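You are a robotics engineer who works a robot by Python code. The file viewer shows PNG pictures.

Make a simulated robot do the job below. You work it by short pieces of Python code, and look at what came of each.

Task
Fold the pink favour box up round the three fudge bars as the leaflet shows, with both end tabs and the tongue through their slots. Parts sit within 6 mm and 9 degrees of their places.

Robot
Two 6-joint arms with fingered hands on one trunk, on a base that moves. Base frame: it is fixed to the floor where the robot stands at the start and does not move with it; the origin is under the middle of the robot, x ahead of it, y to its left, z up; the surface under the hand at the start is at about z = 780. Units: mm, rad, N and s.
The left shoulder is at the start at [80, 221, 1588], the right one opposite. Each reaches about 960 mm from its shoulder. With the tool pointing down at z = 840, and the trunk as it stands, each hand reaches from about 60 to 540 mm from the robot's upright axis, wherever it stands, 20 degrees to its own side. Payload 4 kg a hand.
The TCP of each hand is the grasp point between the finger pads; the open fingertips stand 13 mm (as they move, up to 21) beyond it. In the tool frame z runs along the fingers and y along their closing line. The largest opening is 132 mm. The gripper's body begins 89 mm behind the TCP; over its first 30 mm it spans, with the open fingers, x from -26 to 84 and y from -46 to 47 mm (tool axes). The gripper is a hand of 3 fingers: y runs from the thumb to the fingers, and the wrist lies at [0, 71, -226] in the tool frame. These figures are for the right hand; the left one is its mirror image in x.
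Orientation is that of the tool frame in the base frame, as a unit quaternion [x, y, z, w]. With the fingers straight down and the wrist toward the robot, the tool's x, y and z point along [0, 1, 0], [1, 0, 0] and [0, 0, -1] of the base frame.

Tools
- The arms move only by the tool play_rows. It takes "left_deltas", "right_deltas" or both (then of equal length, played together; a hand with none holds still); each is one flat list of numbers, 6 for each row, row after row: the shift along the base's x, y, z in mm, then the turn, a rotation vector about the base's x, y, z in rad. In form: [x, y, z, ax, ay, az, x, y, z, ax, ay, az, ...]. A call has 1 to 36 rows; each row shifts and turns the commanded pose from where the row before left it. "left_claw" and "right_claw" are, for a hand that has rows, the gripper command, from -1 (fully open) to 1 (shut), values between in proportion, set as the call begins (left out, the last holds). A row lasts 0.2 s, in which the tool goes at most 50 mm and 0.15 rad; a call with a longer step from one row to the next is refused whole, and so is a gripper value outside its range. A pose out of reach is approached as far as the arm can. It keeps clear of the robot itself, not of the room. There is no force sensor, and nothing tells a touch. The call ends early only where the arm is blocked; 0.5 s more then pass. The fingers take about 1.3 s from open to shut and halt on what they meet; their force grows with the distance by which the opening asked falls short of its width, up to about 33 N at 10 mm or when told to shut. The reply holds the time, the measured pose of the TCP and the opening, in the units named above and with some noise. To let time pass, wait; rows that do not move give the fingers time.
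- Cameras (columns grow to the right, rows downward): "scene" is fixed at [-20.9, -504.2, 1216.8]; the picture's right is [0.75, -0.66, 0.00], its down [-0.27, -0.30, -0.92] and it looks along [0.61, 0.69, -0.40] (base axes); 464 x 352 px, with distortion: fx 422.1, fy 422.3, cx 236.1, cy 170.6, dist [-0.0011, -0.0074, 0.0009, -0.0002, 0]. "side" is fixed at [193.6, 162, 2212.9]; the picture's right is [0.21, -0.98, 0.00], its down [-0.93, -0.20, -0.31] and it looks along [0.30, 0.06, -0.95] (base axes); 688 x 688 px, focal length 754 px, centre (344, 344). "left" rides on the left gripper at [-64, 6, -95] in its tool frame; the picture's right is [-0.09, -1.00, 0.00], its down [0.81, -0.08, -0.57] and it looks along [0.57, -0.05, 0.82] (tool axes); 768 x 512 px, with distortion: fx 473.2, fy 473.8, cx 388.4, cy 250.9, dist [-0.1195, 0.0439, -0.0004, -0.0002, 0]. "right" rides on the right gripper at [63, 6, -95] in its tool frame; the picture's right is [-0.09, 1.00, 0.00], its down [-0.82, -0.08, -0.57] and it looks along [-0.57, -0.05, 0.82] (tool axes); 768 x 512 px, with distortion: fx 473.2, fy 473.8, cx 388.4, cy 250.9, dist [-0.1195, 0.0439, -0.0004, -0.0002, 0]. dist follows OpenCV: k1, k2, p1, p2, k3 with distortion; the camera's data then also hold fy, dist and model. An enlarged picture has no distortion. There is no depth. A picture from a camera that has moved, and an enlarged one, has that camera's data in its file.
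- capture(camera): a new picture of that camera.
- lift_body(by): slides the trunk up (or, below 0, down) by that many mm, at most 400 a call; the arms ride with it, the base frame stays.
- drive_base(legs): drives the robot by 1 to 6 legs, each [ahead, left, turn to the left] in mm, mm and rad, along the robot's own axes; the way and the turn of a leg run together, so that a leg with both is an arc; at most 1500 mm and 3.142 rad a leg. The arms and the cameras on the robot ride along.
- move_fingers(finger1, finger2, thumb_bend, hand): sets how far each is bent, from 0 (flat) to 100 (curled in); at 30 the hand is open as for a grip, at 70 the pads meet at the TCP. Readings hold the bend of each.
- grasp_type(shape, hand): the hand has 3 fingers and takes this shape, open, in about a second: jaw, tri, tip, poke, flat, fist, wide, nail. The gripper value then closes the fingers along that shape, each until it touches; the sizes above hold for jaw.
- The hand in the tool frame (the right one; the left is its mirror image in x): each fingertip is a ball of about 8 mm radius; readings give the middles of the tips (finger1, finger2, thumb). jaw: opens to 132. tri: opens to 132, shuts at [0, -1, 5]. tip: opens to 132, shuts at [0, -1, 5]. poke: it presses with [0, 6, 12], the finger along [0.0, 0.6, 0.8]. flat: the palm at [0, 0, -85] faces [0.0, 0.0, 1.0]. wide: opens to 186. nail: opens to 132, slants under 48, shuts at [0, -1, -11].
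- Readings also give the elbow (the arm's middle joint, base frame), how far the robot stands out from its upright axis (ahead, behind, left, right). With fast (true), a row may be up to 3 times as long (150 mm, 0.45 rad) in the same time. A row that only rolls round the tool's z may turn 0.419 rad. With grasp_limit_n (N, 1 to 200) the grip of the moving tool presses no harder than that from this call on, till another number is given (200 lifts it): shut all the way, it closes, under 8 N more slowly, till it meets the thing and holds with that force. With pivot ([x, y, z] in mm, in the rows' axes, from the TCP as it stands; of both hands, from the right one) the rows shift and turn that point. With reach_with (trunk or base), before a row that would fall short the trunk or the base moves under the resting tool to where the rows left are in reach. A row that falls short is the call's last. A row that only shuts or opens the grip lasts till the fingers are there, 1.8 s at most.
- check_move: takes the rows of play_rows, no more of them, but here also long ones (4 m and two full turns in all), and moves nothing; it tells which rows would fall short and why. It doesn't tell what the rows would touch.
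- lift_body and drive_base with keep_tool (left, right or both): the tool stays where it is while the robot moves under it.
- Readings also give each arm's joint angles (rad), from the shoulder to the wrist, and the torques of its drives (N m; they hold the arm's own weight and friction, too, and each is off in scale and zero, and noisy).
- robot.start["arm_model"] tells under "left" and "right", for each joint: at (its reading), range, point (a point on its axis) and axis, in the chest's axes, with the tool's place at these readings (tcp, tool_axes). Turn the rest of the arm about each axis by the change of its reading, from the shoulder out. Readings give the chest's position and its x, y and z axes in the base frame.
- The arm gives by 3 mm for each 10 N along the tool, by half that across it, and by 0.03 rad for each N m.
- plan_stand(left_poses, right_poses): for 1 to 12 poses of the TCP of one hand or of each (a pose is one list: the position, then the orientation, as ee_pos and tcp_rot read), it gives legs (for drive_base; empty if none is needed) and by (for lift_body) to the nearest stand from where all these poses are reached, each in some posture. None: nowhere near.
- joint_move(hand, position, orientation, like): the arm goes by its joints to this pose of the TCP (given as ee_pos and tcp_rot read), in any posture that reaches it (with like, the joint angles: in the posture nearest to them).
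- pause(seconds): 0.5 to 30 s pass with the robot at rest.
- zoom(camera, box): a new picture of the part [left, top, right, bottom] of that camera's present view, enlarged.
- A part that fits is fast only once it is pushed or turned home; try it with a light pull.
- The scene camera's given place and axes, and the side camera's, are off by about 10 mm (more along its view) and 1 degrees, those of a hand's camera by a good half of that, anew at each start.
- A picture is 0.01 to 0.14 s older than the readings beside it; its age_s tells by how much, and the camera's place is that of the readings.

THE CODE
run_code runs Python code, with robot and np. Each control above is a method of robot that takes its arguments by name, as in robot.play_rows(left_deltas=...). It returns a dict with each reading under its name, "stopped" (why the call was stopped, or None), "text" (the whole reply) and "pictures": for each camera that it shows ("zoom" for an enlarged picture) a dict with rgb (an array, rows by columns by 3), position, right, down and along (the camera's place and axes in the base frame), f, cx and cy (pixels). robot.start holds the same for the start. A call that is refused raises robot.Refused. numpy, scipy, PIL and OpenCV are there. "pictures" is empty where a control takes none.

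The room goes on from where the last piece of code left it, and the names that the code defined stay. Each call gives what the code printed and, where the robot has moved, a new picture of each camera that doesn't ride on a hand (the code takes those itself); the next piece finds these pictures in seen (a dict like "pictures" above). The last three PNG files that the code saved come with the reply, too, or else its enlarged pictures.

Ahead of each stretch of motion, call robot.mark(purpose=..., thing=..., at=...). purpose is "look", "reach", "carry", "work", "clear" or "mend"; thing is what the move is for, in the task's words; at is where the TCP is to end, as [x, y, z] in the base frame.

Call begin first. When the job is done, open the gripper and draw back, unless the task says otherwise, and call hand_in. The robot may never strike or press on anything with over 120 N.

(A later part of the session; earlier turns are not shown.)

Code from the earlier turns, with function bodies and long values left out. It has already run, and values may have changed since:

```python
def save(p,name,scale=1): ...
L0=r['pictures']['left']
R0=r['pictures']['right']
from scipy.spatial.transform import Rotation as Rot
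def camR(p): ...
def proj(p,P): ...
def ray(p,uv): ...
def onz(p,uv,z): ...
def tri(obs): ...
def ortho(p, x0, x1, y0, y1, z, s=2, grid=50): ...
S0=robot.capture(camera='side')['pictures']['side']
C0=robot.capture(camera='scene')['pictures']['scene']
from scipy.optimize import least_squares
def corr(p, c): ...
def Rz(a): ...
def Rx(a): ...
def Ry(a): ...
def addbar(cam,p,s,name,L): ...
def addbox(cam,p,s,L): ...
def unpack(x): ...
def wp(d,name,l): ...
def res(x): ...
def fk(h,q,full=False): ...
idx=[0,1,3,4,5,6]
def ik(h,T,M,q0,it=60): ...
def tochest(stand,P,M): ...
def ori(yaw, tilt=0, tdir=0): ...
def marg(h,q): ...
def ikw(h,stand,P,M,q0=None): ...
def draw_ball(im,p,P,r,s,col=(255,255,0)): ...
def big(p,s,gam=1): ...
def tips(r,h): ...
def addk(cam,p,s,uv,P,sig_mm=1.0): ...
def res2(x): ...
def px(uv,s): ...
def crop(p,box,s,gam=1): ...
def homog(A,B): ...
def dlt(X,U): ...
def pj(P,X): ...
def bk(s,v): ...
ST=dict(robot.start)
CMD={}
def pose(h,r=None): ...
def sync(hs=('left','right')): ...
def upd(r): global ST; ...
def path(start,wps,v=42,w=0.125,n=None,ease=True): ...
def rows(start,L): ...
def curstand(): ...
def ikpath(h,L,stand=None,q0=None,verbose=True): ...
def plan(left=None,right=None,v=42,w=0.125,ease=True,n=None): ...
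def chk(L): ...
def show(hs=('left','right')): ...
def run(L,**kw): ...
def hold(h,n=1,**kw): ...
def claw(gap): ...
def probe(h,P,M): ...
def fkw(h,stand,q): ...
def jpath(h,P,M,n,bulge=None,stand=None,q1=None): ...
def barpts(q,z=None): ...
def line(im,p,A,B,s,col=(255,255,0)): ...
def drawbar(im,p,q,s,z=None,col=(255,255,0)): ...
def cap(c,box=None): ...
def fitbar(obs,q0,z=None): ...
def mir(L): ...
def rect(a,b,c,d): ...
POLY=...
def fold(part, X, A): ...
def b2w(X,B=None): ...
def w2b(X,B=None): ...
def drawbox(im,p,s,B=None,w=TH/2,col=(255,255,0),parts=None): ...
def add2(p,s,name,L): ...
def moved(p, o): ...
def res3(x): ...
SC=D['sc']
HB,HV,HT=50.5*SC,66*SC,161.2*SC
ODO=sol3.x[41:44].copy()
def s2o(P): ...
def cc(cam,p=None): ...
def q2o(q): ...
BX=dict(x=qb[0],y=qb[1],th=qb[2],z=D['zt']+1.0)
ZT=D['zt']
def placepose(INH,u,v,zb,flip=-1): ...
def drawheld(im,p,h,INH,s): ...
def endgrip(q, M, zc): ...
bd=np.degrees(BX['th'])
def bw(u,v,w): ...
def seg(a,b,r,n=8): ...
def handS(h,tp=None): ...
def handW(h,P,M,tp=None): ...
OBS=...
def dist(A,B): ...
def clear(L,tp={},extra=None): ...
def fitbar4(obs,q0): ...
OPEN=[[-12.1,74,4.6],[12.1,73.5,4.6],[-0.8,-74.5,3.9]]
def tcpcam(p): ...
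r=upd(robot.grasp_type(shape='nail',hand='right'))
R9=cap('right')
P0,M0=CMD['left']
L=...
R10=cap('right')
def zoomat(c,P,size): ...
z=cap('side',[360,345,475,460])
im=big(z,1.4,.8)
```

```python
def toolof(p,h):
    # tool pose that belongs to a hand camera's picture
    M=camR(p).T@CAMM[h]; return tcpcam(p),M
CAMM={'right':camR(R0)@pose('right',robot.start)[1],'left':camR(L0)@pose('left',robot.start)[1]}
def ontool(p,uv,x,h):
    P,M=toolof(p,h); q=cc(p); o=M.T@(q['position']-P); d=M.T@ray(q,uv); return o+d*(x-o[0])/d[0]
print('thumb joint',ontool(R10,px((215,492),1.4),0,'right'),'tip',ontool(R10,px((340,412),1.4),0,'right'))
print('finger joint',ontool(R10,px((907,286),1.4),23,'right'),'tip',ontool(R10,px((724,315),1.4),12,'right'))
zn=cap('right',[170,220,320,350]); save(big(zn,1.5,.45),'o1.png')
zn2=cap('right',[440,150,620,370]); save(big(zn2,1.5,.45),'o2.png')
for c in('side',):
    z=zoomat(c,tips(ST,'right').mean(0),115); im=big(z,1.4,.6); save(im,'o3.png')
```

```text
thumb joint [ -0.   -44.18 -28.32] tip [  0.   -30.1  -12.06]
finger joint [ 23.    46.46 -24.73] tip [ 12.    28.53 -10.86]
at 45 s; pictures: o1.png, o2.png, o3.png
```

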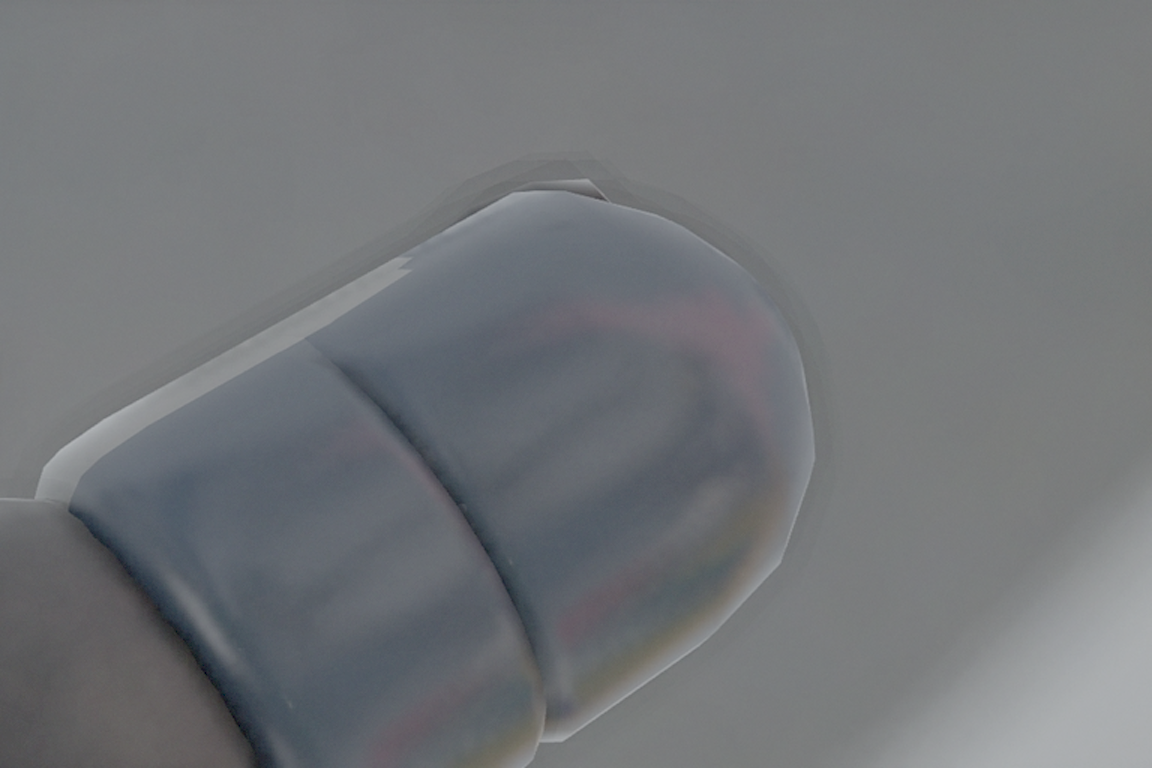

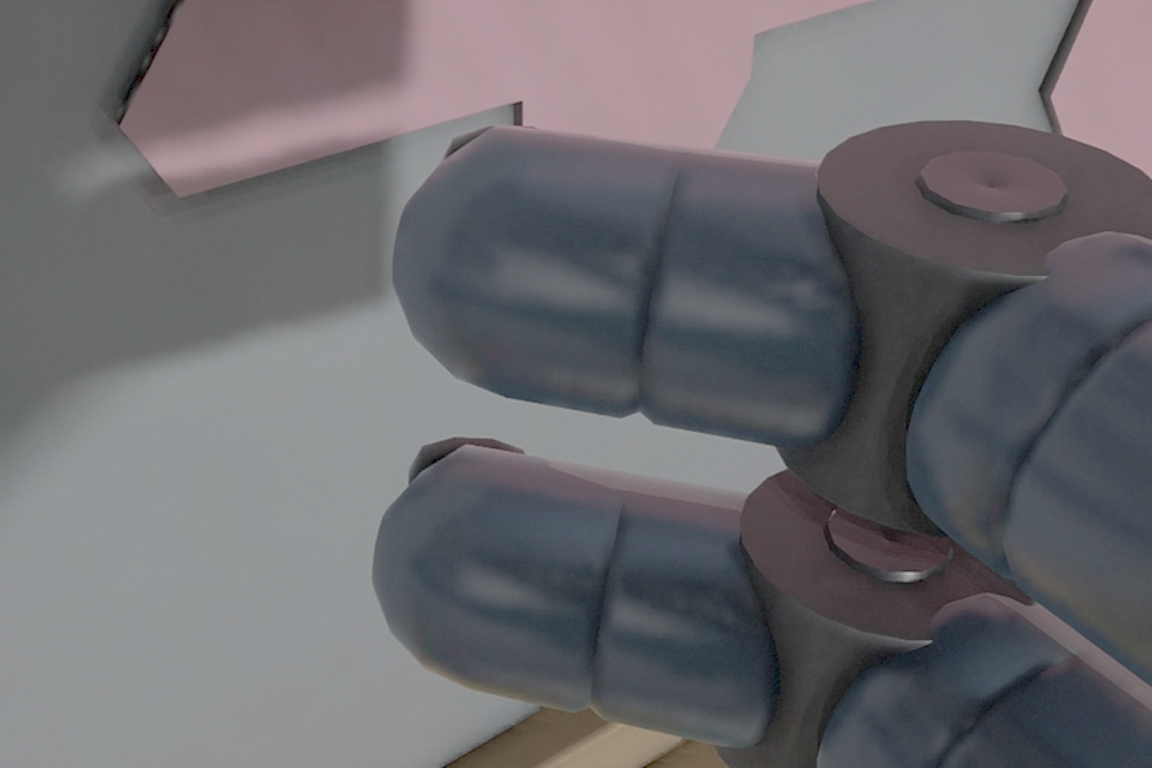

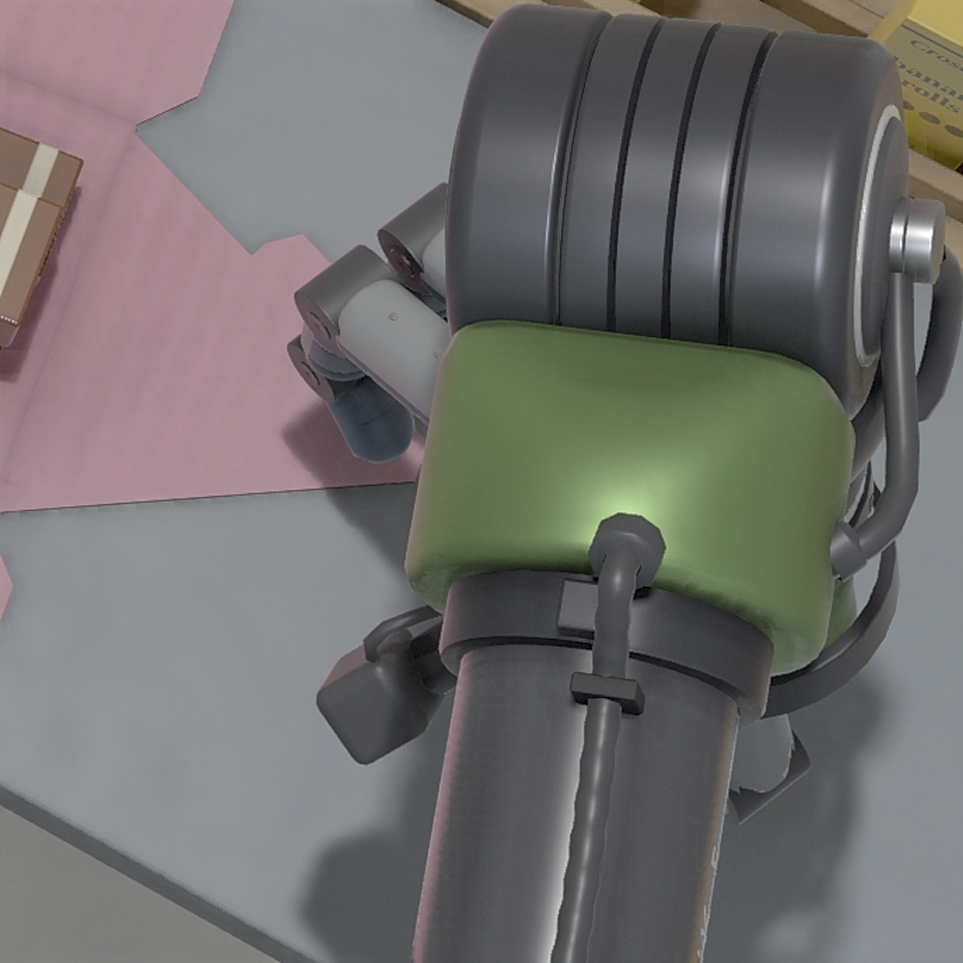

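```python
from scipy.ndimage import map_coordinates, gaussian_filter
TH=2.0
def samples(parts=None,step=3.0):
    S=[]
    for part,Ls in POLY.items():
        if part=='base' or (parts and part not in parts): continue
        for k,Lp in enumerate(Ls):
            A=np.array(Lp)*SC; hole=(part=='back' and k>0)
            cen=A[:-1].mean(0) if hole else {'back':(130,0),'front':(-105,0),'tongue':(-168,0),'L':(5,105),'R':(5,-105)}[part]
            area=np.sum(A[:,0]*np.roll(A[:,1],-1)-A[:,1]*np.roll(A[:,0],-1))
            for a,b in zip(A[:-1],A[1:]):
                l=np.linalg.norm(b-a)
                if l<4: continue
                t=(b-a)/l; n=np.array([t[1],-t[0]])*np.sign(area)*(-1 if hole else 1)
                if part=='front' and n@((a+b)/2-cen)<0: n=-n
                for s in np.linspace(1.5,l-1.5,max(2,int(l/step))): S.append((part,*(a+t*s),*t,*n))
    return S
def edgefit(pics,free,B0=None,parts=None,rng=(3,1.5,1),prior={},verbose=True):
    B=dict(B0 or BX); S=samples(parts); pa=np.array([s[0] for s in S]); A=np.array([s[1:] for s in S])
    sig=[]
    for p in pics:
        I=p['rgb'].astype(float); sig.append((gaussian_filter(I[...,0]-I[...,1],.8),gaussian_filter(I[...,2]-I[...,1],1.5)))
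    def W(B,off,w):
        out=np.zeros((len(A),3))
        for part in set(pa):
            m=pa==part; out[m]=b2w(fold(part,np.c_[A[m,:2]+(off[m] if np.ndim(off) else 0),w[m]],B),B)
        return out
    for rg in rng:
        T=[]
        for p,(s1,s2) in zip(pics,sig):
            q=cc(p); one=np.ones(len(A)); nrm=W(B,0,one)-W(B,0,0*one); w=np.sign(np.sum((q['position']-W(B,0,0*one))*nrm,1))*TH/2
            X=W(B,0,w); U=proj(q,X); Ut=proj(q,W(B,A[:,2:4],w))-U; Un=proj(q,W(B,A[:,4:6],w))-U
            N=np.c_[Ut[:,1],-Ut[:,0]]; N/=np.linalg.norm(N,axis=1)[:,None]+1e-9; N*=np.sign(np.sum(N*Un,1))[:,None]
            sc=q['f']/np.linalg.norm(X-q['position'],axis=1); H_,W_=s1.shape
            ts=np.linspace(-1,1,41); ok=(U[:,0]>4)&(U[:,0]<W_-5)&(U[:,1]>4)&(U[:,1]<H_-5)
            R_=np.maximum(rg*sc,2.5); G=U[:,None]+N[:,None]*(ts[None,:,None]*R_[:,None,None])
            f=lambda im,G:map_coordinates(im,[G[...,1],G[...,0]],order=1,mode='nearest')
            g=f(s1,G-N[:,None]*1.2)-f(s1,G+N[:,None]*1.2); k=g.argmax(1); E=G[np.arange(len(A)),k]
            ins=f(s1,E-N*3); out=f(s1,E+N*3)
            ok&=(k>0)&(k<40)&(ins>12)&(out<ins*.45)&(f(s2,E-N*3)>-4)&(g.max(1)>6)
            T.append((q,w,ok,E,N,sc))
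        sca=np.array([.01 if k in('th','pitch','roll') else 1. for k in free]); x0=np.array([B.get(k,0) for k in free])/sca
        def fun(x):
            B2={**B,**dict(zip(free,x*sca))}
            r=[(np.sum((proj(q,W(B2,0,w))-E)*N,1)/sc)[ok] for q,w,ok,E,N,sc in T]
            return np.r_[np.concatenate(r),[(B2[k]-m)/s for k,(m,s) in prior.items()]]
        o=least_squares(fun,x0,loss='cauchy',f_scale=.3); B.update(dict(zip(free,o.x*sca)))
    if verbose: print('fit',{k:round(float(np.degrees(B[k]) if k in('th','pitch','roll') else B[k]),2) for k in free},'n',[int(t[2].sum()) for t in T],'med',round(float(np.median(np.abs(o.fun))),2))
    return B
zS=cap('side',[335,285,545,495]); zC=cap('scene',[170,140,350,260])
print(BX,np.degrees(BX['th']))
edgefit([zS],['x','y','th']); edgefit([zC],['x','y','th']); edgefit([zS,zC],['x','y','th','z'])
zR=cap('right',[350,0,768,280])
BR=edgefit([zR],['x','y','th'],rng=(4,2,1)); BR2=edgefit([zR],['x','y','th','z'],BR,rng=(2,1))
im=big(zR,1.5,.7); drawbox(im,cc(zR),1.5,BR2); save(im,'o1.png')
print('nail corner',[ontool(zn,px((588,180),1.5),x,'right') for x in(3,4,5)])
print(tcpcam(zR),CMD['right'][0])
```

```text
{'x': np.float64(570.8003680699944), 'y': np.float64(109.28334294655824), 'th': np.float64(-0.19586116889467642), 'z': np.float64(781.6219149147788)} -11.222018348163958
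fit {'x': 570.94, 'y': 109.44, 'th': -11.28} n [515] med 0.15
fit {'x': 570.05, 'y': 109.06, 'th': -11.22} n [322] med 0.12
fit {'x': 570.94, 'y': 109.44, 'th': -11.27, 'z': 781.3} n [515, 321] med 0.22
fit {'x': 567.1, 'y': 107.1, 'th': -10.89} n [65] med 0.13
fit {'x': 566.99, 'y': 107.08, 'th': -11.09, 'z': 782.31} n [64] med 0.06
nail corner [array([  3.  , -32.01,   0.65]), array([  4.  , -31.35,  -0.89]), array([  5.  , -30.69,  -2.43])]
[523.67 -50.84 816.62] [524.76 -50.82 816.62]
at 45 s; pictures: o1.png
```

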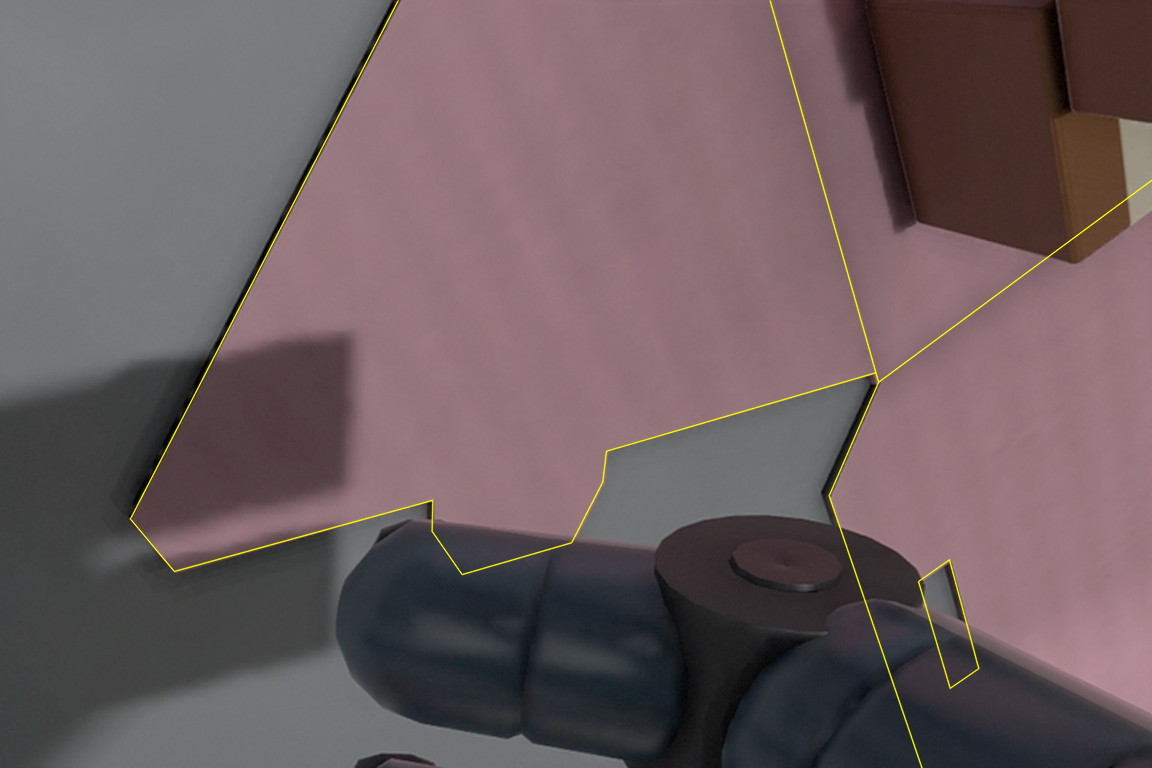

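```python
ODO[:2]+=[3.75,2.25]; sh=np.array([-3.75,-2.25,0])
for k in OBS: OBS[k][:,:3]+=sh
BX=edgefit([zS,zC],['x','y','th'],{**BX,'x':567.2,'y':107.2}); bd=np.degrees(BX['th'])
NT=np.array([0,-31.0,-1.5])
def az(a): return np.array([np.cos(np.radians(a)),np.sin(np.radians(a)),0])
def at(N,M,t=None): return (np.array(N,float)-M@(NT if t is None else t),M)
fR=az(bd+59); MR=ori(bd+59,20,bd+59); CR=bw(-4.7,-151.6,0)
off=CMD['right'][0]-(tcpcam(zR)+pose('right')[0])/2; print(off)
N0=CR-6*fR+[off[0],off[1],0]; 
def tq(h): return np.array(ST[h+'_joint torques'])[idx]
L=plan(right=[at(N0-fR*2+[0,0,8],MR),at(N0+[0,0,2.0],MR)],n=4); chk(L)
robot.mark(purpose='reach',thing='right end flap of the box',at=[float(x) for x in at(CR,MR)[0]])
run(L); print(tq('right'))
def look(h,box=None,s=1.5,B=None,gam=.6,name='o1.png',nail=None):
    p=cap(h,box); im=big(p,s,gam); drawbox(im,cc(p),s,B or BX)
    P,M=toolof(p,h)
    for t in ST[h+'_fingertips']: draw_ball(im,cc(p),P+M@t,8,s,(0,255,255))
    if nail is not None: line(im,cc(p),P+M@(nail+[4,0,0]),P+M@(nail-[4,0,0]),s,(255,0,0)); print('nail in box',w2b(P+M@nail,B)+[0,0,1])
    save(im,name); return p
zR=look('right',[130,120,580,420],nail=NT)
BR=edgefit([cap('right')],['x','y','z'],parts=['R','back'])
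```

```text
fit {'x': 567.07, 'y': 107.15, 'th': -11.26} n [515, 320] med 0.22
[0.98 0.2  0.36]
right n 4 ik err 0.0 q min [-0.2   0.1   1.31 -0.32 -1.8  -0.88] max [-0.18  0.13  1.42 -0.26 -1.69 -0.83]
every row is in reach
right fingertips at the last pose, as now bent (base frame): [[557.0, 2.0, 812.0], [574.0, -14.0, 812.0], [527.0, -48.0, 792.0]]
right [548.1 -23.6 791.2] err [-1.64 -0.69 -0.62] rot err [-0.06  0.12 -0.12] gap 43.7 tips [[11.7, 29.8, -11.2], [-12.2, 30.0, -10.8], [-0.5, -31.3, -12.0]] q [-0.194, 0.134, 0.0, 1.319, -0.258, -1.691, -0.834]
[-1.34  8.35  7.21 -0.12  0.14  0.23]
nail in box [  -8.49 -155.61    2.15]
fit {'x': 567.09, 'y': 108.1, 'z': 781.38} n [51] med 0.08
at 46 s; pictures: scene, side, o1.png
```

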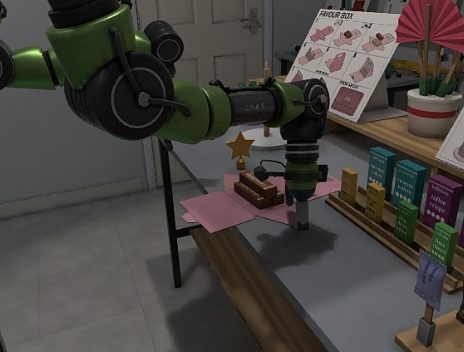

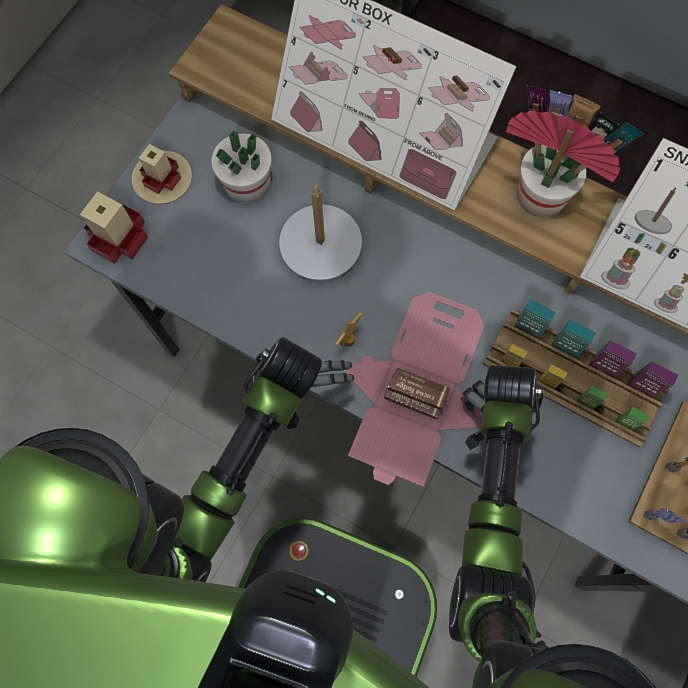

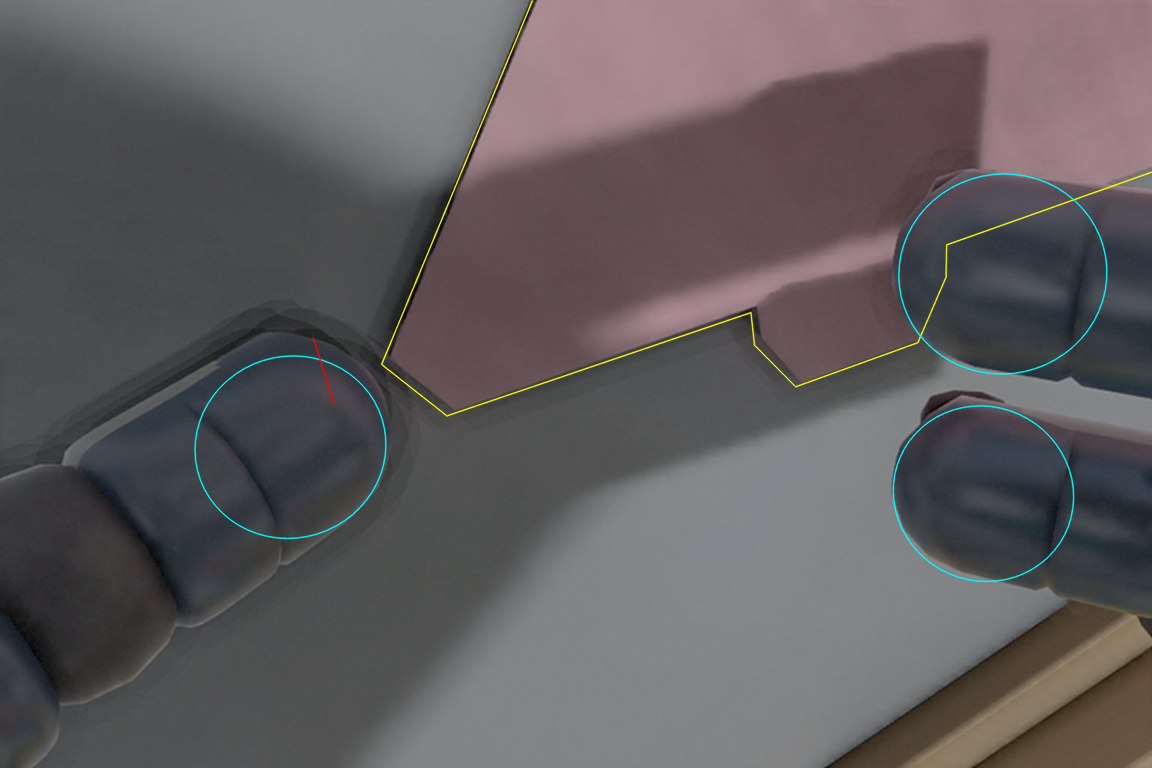

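```python
robot.mark(purpose='work',thing='right end flap of the box',at=[float(x) for x in CMD['right'][0]+9*fR])
P0=CMD['right'][0]; dz=np.array([0,0,1.])
run({'right':[(P0-2.5*dz,MR),(P0-3.6*dz+1*fR,MR),(P0-3.6*dz+4*fR,MR),(P0-3.6*dz+7*fR,MR),(P0-3.6*dz+9.5*fR,MR)]}); print(tq('right'))
NT=np.array([0,-32.3,-1.2])
zR=look('right',[130,120,580,420],nail=NT)
zS=cap('side',[335,285,545,495]); B1=edgefit([zS],['x','y','th'],parts=['front','back','L','tongue'])
z=zoomat('scene',bw(0,-130,5),80); im=big(z,2,.6); drawbox(im,cc(z),2); save(im,'o2.png')
```

```text
right [556.2 -16.6 788.1] err [ 0.07 -0.72 -0.12] rot err [-0.26  0.24 -0.35] gap 44.3 tips [[11.7, 29.8, -11.2], [-12.2, 30.0, -10.8], [-0.5, -31.3, -12.0]] q [-0.211, 0.161, 0.0, 1.281, -0.257, -1.684, -0.813]
[-0.03  8.79  6.59  0.18  0.31  0.18]
nail in box [  -2.14 -149.7    -0.19]
fit {'x': 568.09, 'y': 109.2, 'th': -10.51} n [458] med 0.16
at 48 s; pictures: scene, side, o1.png, o2.png
```

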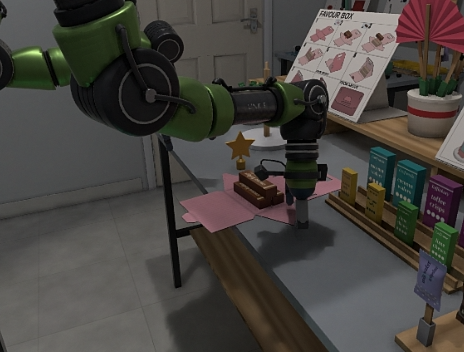

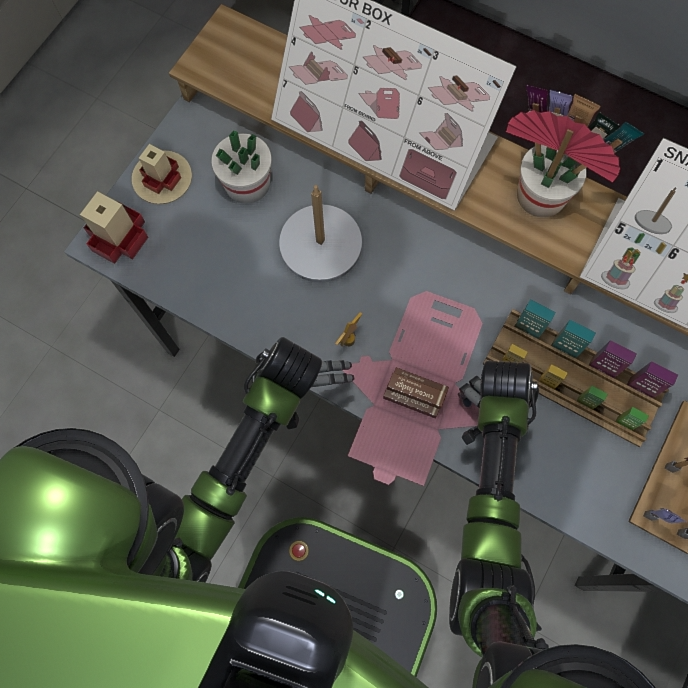

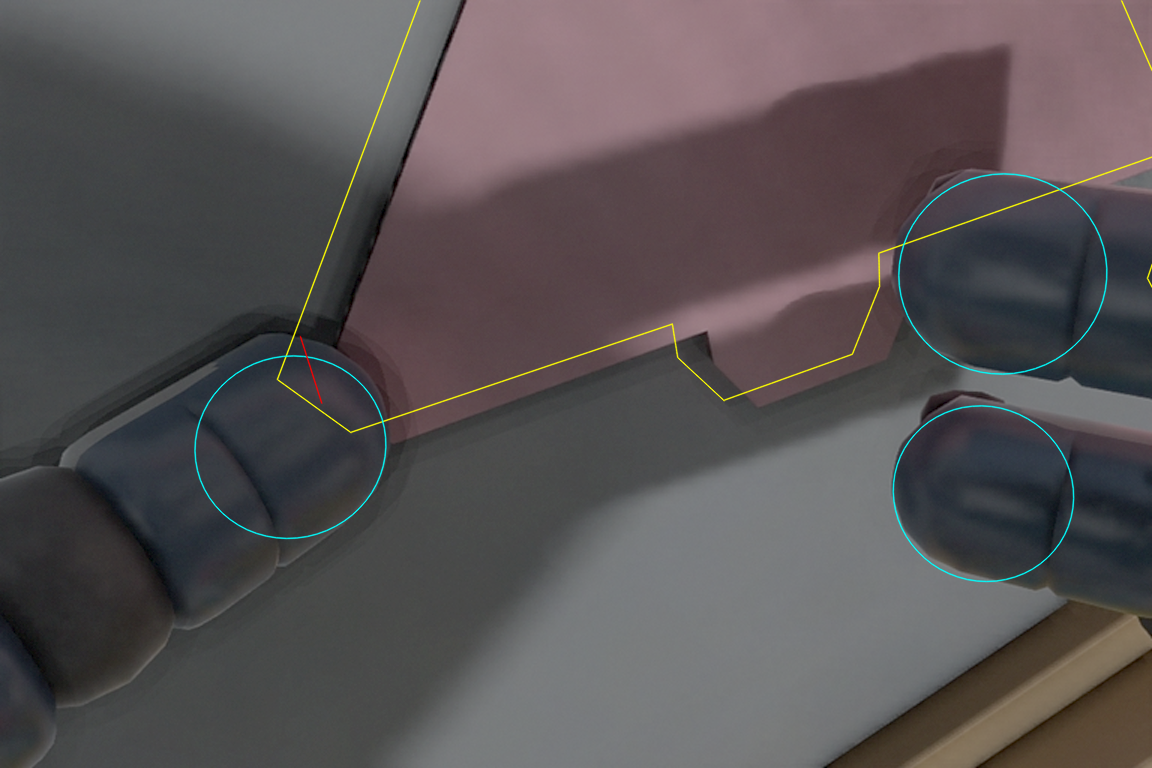

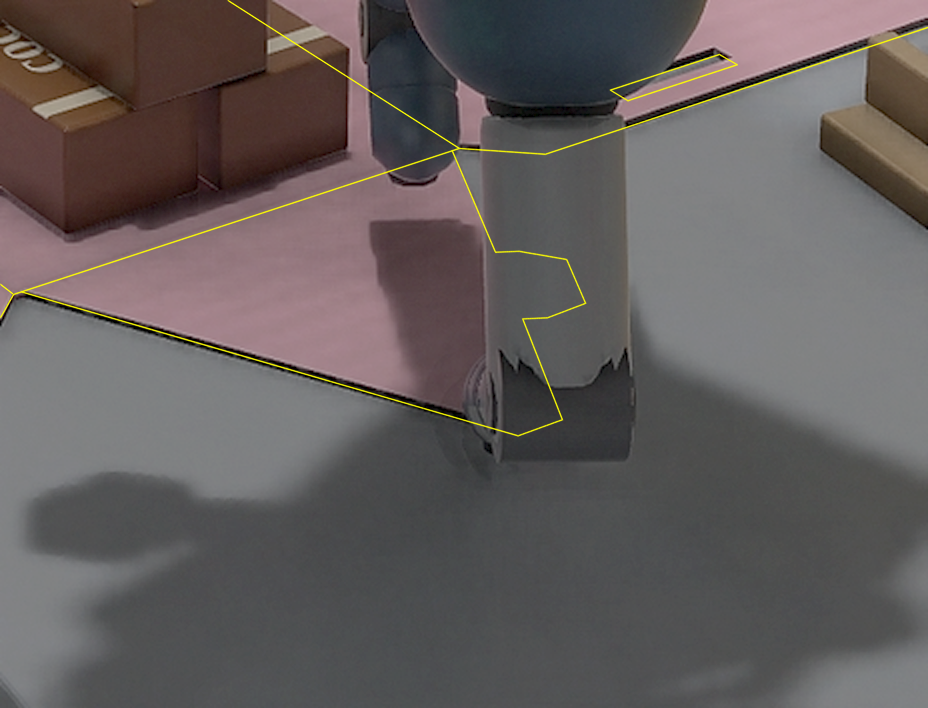

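```python
zC=cap('scene',[170,140,350,260])
BX=edgefit([zS,zC],['x','y','th','z','R'],B1)
pf=cap('right'); zR2=cap('right',[330,0,768,292])
BR=edgefit([pf,zR,zR2],['x','y','z'],BX,parts=['R','back'])
P,M=toolof(pf,'right'); print('cam tcp',P,'cmd',CMD['right'][0])
print('corner in tool',M.T@(b2w([-4.7,-151.6,-1],BR)-P),'nail in box',w2b(P+M@NT,BR)+[0,0,1])
zn=cap('right',[190,190,340,320]); save(big(zn,1.5,.4),'o1.png')
pl=cap('left'); im=big(pl,1.4,.6); drawbox(im,cc(pl),1.4); save(im,'o2.png')
```

```text
fit {'x': 568.11, 'y': 109.2, 'th': -10.5, 'z': 781.19, 'R': -0.27} n [489, 309] med 0.22
fit {'x': 568.6, 'y': 108.84, 'z': 782.91} n [46, 32, 28] med 0.09
cam tcp [556.57 -16.55 790.2 ] cmd [556.13 -15.88 788.22]
corner in tool [ -0.52 -31.5   -2.48] nail in box [  -5.31 -151.6    -1.47]
at 48 s; pictures: o1.png, o2.png
```

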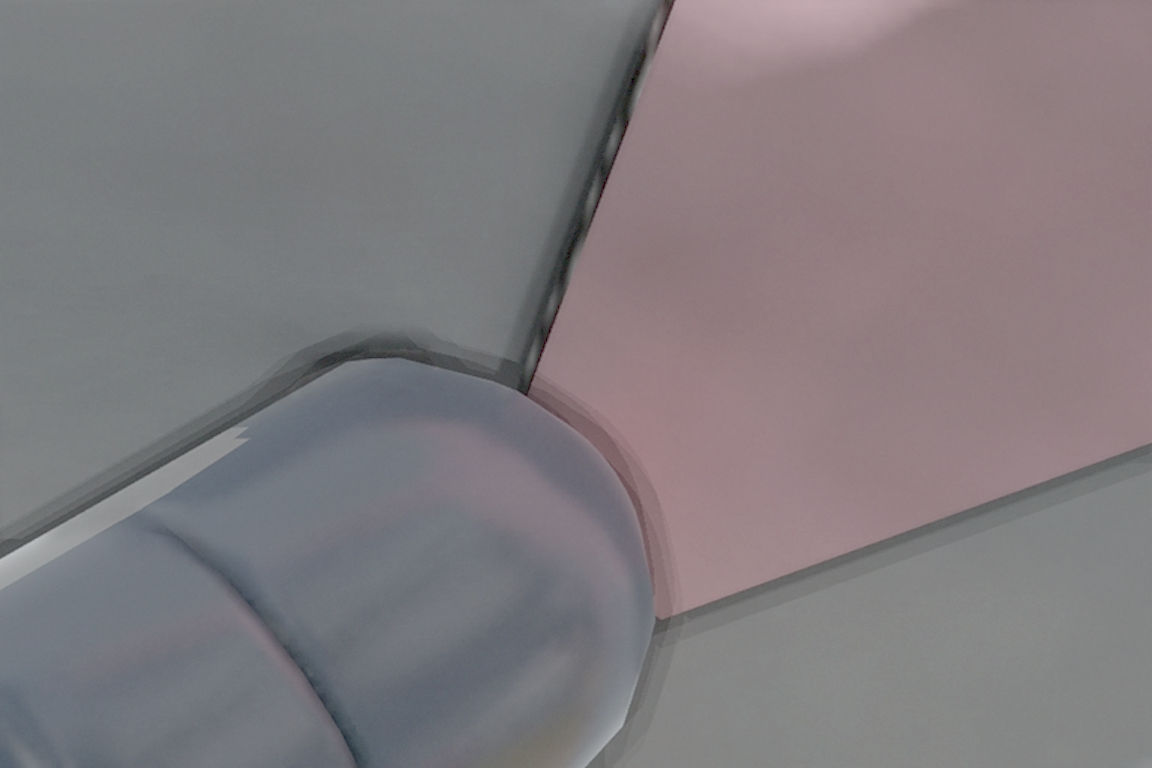

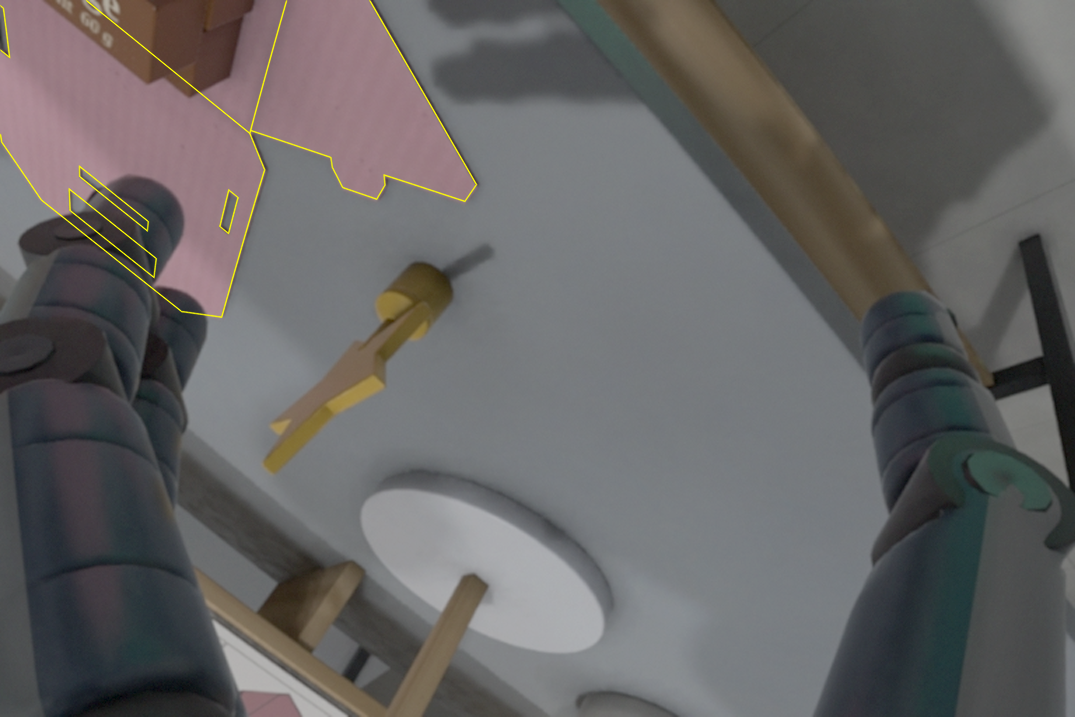

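```python
def hinge(part,B=None):
    B=B or BX; R=Rz(B['th'])
    c,a={'R':([0,-HV,0],[-1,0,0]),'L':([0,HV,0],[1,0,0]),'back':([HB,0,0],[0,-1,0]),'front':([-HB,0,0],[0,1,0])}[part]
    return b2w(c,B),R@np.array(a,float)
def swing(ps,part,deg,turn=1.0,t=None,B=None):
    c,a=hinge(part,B); P,M=ps; t=NT if t is None else t
    N=P+M@t; R=Rot.from_rotvec(a*np.radians(deg)).as_matrix(); M2=Rot.from_rotvec(a*np.radians(deg*turn)).as_matrix()@M
    return (R@(N-c)+c-M2@t,M2)
PS0=(CMD['right'][0]+0.8*fR,MR)
run({'right':[swing(PS0,'R',a) for a in(0.7,2.5,5,7)]}); print(tq('right'))
zR=look('right',[130,120,580,420],nail=NT)
zS=cap('side',[335,285,545,495]); zC=cap('scene',[170,140,350,260])
B1=edgefit([zS,zC],['x','y','th','R'],{**BX,'R':3},rng=(6,3,1))
z=zoomat('scene',bw(0,-130,5),80); im=big(z,2,.6); drawbox(im,cc(z),2,B1); save(im,'o2.png')
```

```text
right [556.1 -13.2 796.4] err [-0.8   0.81  1.  ] rot err [ 0.12  0.17 -0.16] gap 44.2 tips [[11.7, 29.8, -11.2], [-12.2, 30.0, -10.8], [-0.5, -31.3, -12.0]] q [-0.278, 0.175, 0.0, 1.279, -0.353, -1.747, -0.749]
[-0.64  9.47  6.71 -0.43 -0.12  0.2 ]
nail in box [  -4.59 -150.35    9.89]
fit {'x': 568.26, 'y': 109.45, 'th': -10.44, 'R': -0.07} n [450, 362] med 0.22
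at 49 s; pictures: scene, side, o1.png, o2.png
```

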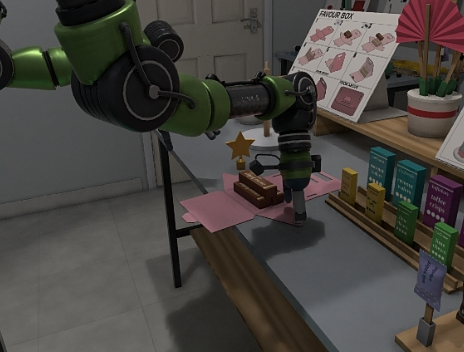

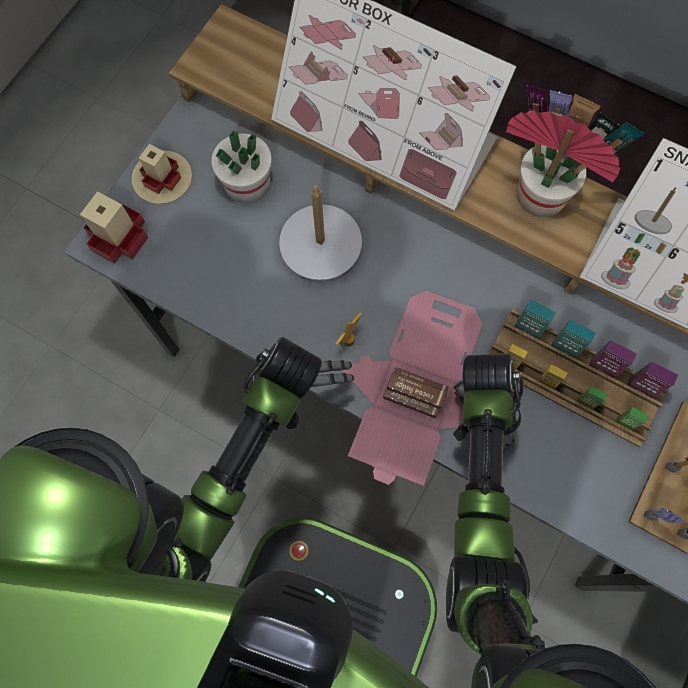

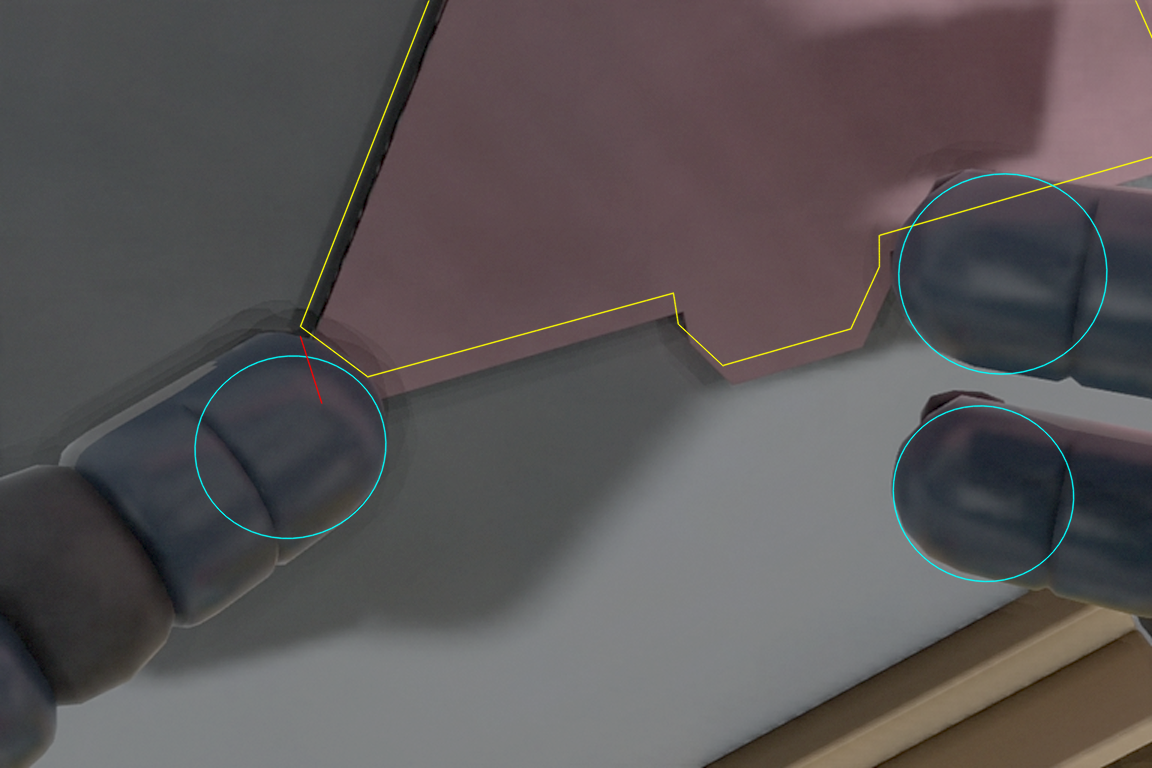

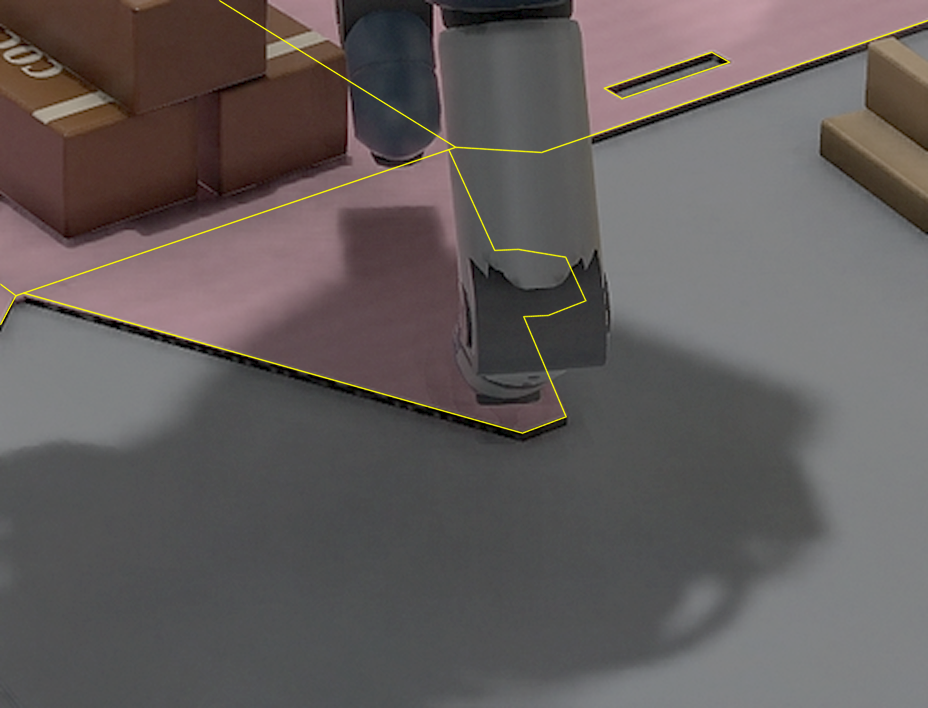

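```python
BX={**B1,'R':0,'z':781.3}; bd=np.degrees(BX['th'])
print('star in box',w2b(np.array([s2o(p) for p in[(650.2,255.3,883.5),(614.7,270.8,855.4),(684.7,236.8,854.9),(627.4,263.6,808.8),(670.7,242.3,809)]])))
NTP=[[12,30,-11],[-12,30,-11],[0,-31,-12]]
def handS(h,tp=None):
    tp=np.array(ST[h+'_fingertips'] if tp is None else tp,float); S=[]
    for t,th in zip(tp,(0,0,1)):
        a=np.clip(abs(t[1]),8,80); nl=t[2]<-4
        if nl: kn=[t[0],-(52+(a-8)*.4),-50] if th else [t[0],48+(a-8)*.35,-55]; dj=t+([0,-14.5,-16] if th else [0,17.5,-13.5])
        else: kn=[t[0],-(43+(a-8)*.33),-40] if th else [t[0],41+(a-8)*.23,-42]; dj=t+[0,np.sign(t[1])*(70-a)*.22,-18]
        bs=[t[0],-40,-86] if th else [t[0],22,-88]
        S+=seg(t,dj,9,4)+seg(dj,kn,11,5)+[(*kn,16 if th else 14)]+seg(kn,bs,13,6)
    sx=1 if h=='right' else -1
    S+=[(0,-12,-115,36),(0,5,-140,45)]+seg((0,20,-165),(0,71,-226),46,4)+[(0,71,-226,68)]+seg((sx*40,6,-115),(sx*68,6,-103),12,3)+[(sx*68,6,-103,22)]
    return np.array(S)
def lean(M,deg,toward):
    ax=np.array([np.sin(np.radians(toward)),-np.cos(np.radians(toward)),0]); return Rot.from_rotvec(ax*np.radians(deg)).as_matrix()@M
for yw in (0,10,20,30):
    for ln in (0,8,15):
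        a=bd-90+yw; M=lean(ori(a,20,a),ln,a+90); ps=at(bw(-2,152,0),M)
        dd=[dist(handW('left',*swing(ps,'L',x,turn=.3),NTP),OBS['star']) for x in(0,15,30,45)]
        q,e=ikw('left',curstand(),*ps); print(yw,ln,np.round(dd),q[idx],round(e,1))
z=zoomat('side',bw(10,160,30),115); im=big(z,1.4,.7); drawbox(im,cc(z),1.4)
for s in OBS['star'][::10]: draw_ball(im,cc(z),s[:3],3,1.4,(0,255,255))
save(im,'o1.png')
```

```text
star in box [[ 55.33 158.94 102.2 ]
 [ 17.64 167.86  74.1 ]
 [ 92.58 146.88  73.6 ]
 [ 31.42 163.04  27.5 ]
 [ 77.82 149.8   27.7 ]]
0 0 [ 5. 11.  6. 19.] [-0.2   0.11  1.33 -0.34 -1.53 -1.33] 0.0
0 8 [13. 17. 10. 21.] [-0.22  0.02  1.43 -0.37 -1.42 -1.26] 0.0
0 15 [21. 20. 13. 22.] [-0.24 -0.05  1.5  -0.42 -1.31 -1.19] 0.0
10 0 [ 6. 16. 11. 22.] [-0.2   0.12  1.32 -0.32 -1.58 -1.16] 0.0
10 8 [15. 22. 14. 24.] [-0.23  0.04  1.42 -0.37 -1.49 -1.09] 0.0
10 15 [24. 25. 17. 26.] [-0.26 -0.03  1.48 -0.43 -1.39 -1.  ] 0.0
20 0 [ 8. 21. 16. 25.] [-0.19  0.13  1.31 -0.29 -1.63 -1.  ] 0.0
20 8 [17. 26. 19. 27.] [-0.24  0.05  1.4  -0.36 -1.55 -0.92] 0.0
20 15 [26. 27. 21. 29.] [-0.29 -0.01  1.45 -0.43 -1.47 -0.82] 0.0
30 0 [10. 25. 20. 28.] [-0.19  0.14  1.3  -0.26 -1.68 -0.84] 0.0
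30 8 [19. 27. 22. 31.] [-0.25  0.07  1.38 -0.34 -1.61 -0.75] 0.0
30 15 [28. 28. 25. 33.] [-0.3   0.02  1.42 -0.42 -1.55 -0.65] 0.0
at 49 s; pictures: o1.png
```

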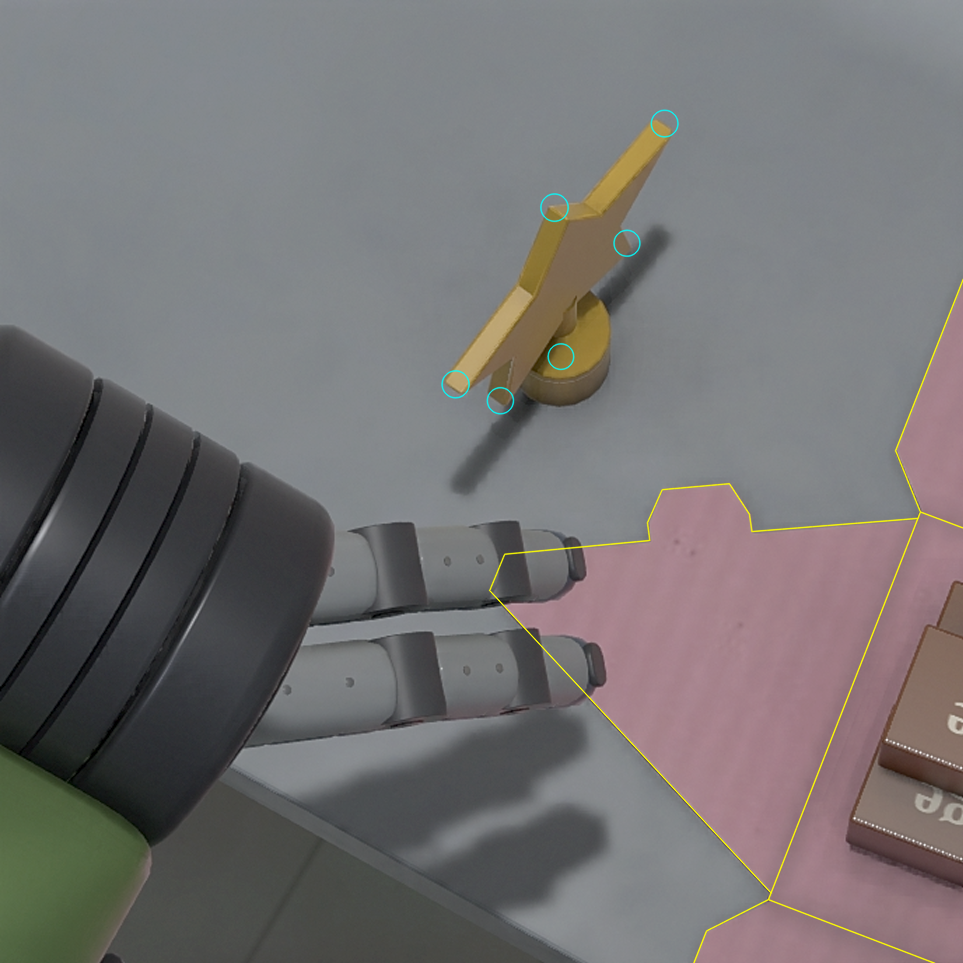

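```python
robot.mark(purpose='reach',thing='both end flaps of the box',at=[float(x) for x in bw(0,125,10)])
upd(robot.grasp_type(shape='nail',hand='left'))
aL=bd-80; ML=lean(ori(aL,20,aL),8,aL+90); aR=bd+90; MR=ori(aR,20,aR)
NT=np.array([0,-31.8,-1.0])
L=plan(left=[at(bw(-45,195,48),lean(ori(bd-68,23,bd-68),9,bd+20)),at(bw(-12,168,14),ML),at(bw(-2,160,4),ML)],
       right=[at(bw(-4,-159,10),ori(bd+70,20,bd+70)),at(bw(0,-160,4),MR)],v=30,w=.1)
chk(L); o=clear(L,{'left':NTP,'right':NTP})
print([round(dist(handW('left',P,M,OPEN),OBS['star'])) for P,M in L['left'][:4]])
```

```text
left n 8 ik err 0.0 q min [-0.21 -0.21  1.44 -0.37 -1.73 -1.13] max [-0.11  0.03  1.89 -0.33 -1.49 -0.94]
right n 8 ik err 0.0 q min [-0.27  0.13  1.29 -0.34 -1.72 -1.35] max [-0.2   0.16  1.33 -0.3  -1.53 -0.8 ]
every row is in reach
left fingertips at the last pose, as now bent (base frame): [[578.0, 164.0, 814.0], [602.0, 164.0, 817.0], [599.0, 305.0, 765.0]]
right fingertips at the last pose, as now bent (base frame): [[537.0, 8.0, 814.0], [561.0, 3.0, 814.0], [539.0, -51.0, 795.0]]
left clear {'star': 19, 'pole': 221, 'yellow': 236, 'teal': 272, 'rack': 205, 'lantern': 396, 'pot': 370, 'other': 141}
right clear {'star': 222, 'pole': 377, 'yellow': 69, 'teal': 129, 'rack': 60, 'lantern': 691, 'pot': 576, 'other': 141}
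[56, 52, 52, 46]
at 50 s; pictures: scene, side
```

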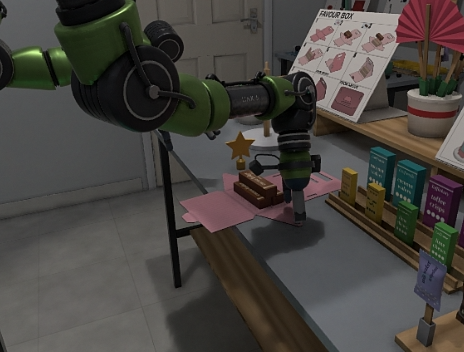

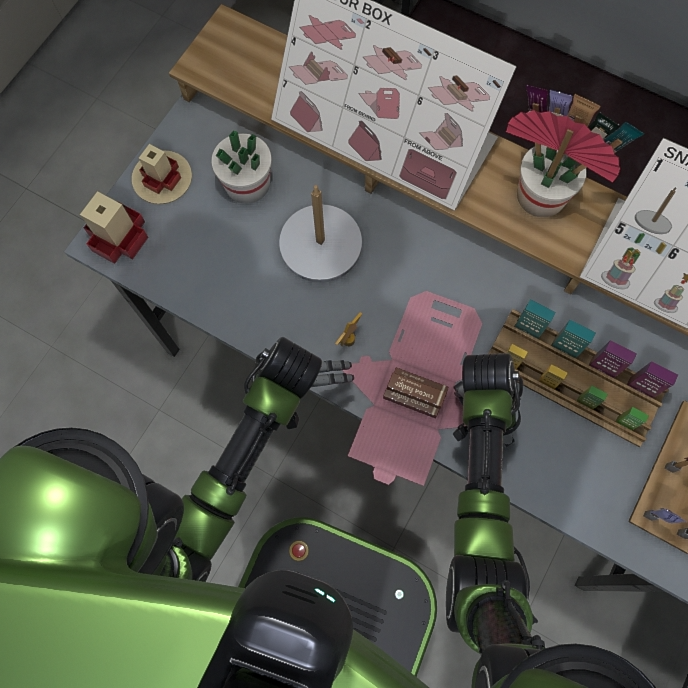

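```python
run(L,left_claw=claw(44))
def relnail(h,parts,B=None,free=('x','y','z')):
    pf=cap(h); z1=cap(h,[0,0,450,300]); z2=cap(h,[318,0,768,300])
    B2=edgefit([pf,z1,z2],list(free),B or BX,parts=parts)
    P,M=toolof(pf,h); t=np.array(ST[h+'_fingertips'][2])+[0,-1.2,11.0]
    print(h,'nail (tool)',t,'in box',w2b(P+M@t,B2)+[0,0,1]); return B2
BR=relnail('right',['R','back']); BL=relnail('left',['L','back'])
look('right',[130,120,580,420],B=BR,nail=NT); look('left',[190,120,640,420],B=BL,nail=NT,name='o2.png')
print(tq('left'),tq('right'))
```

```text
left [595.3 235.4 793.8] err [ 1.63 -1.55 -0.34] rot err [-0.16  0.19 -0.29] gap 46.2 tips [[-11.9, 30.7, -9.9], [12.3, 30.8, -10.0], [-0.4, -31.1, -11.2]] q [-0.213, 0.04, 0.0, 1.435, -0.372, -1.494, -1.117]
right [545.9 -18.3 794.4] err [ 1.17 -0.12  0.16] rot err [0.03 0.32 0.02] gap 44.2 tips [[11.7, 29.8, -11.2], [-12.2, 30.0, -10.8], [-0.5, -31.3, -12.0]] q [-0.199, 0.138, 0.0, 1.325, -0.342, -1.534, -1.361]
fit {'x': 568.35, 'y': 107.88, 'z': 781.15} n [207, 33, 41] med 0.1
right nail (tool) [ -0.5 -32.5  -1. ] in box [   0.16 -159.8     3.47]
fit {'x': 569.23, 'y': 109.96, 'z': 780.81} n [138, 60, 42] med 0.1
left nail (tool) [ -0.4 -32.3  -0.2] in box [ -0.55 159.42   2.89]
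nail in box [  -0.34 -159.15    3.71]
nail in box [ -0.25 159.28   3.86]
[ 0.25  9.1   7.32 -0.01 -0.01  0.06] [ 0.49  8.95  6.71 -0.33  0.17  0.23]
at 52 s; pictures: scene, side, o1.png, o2.png
```

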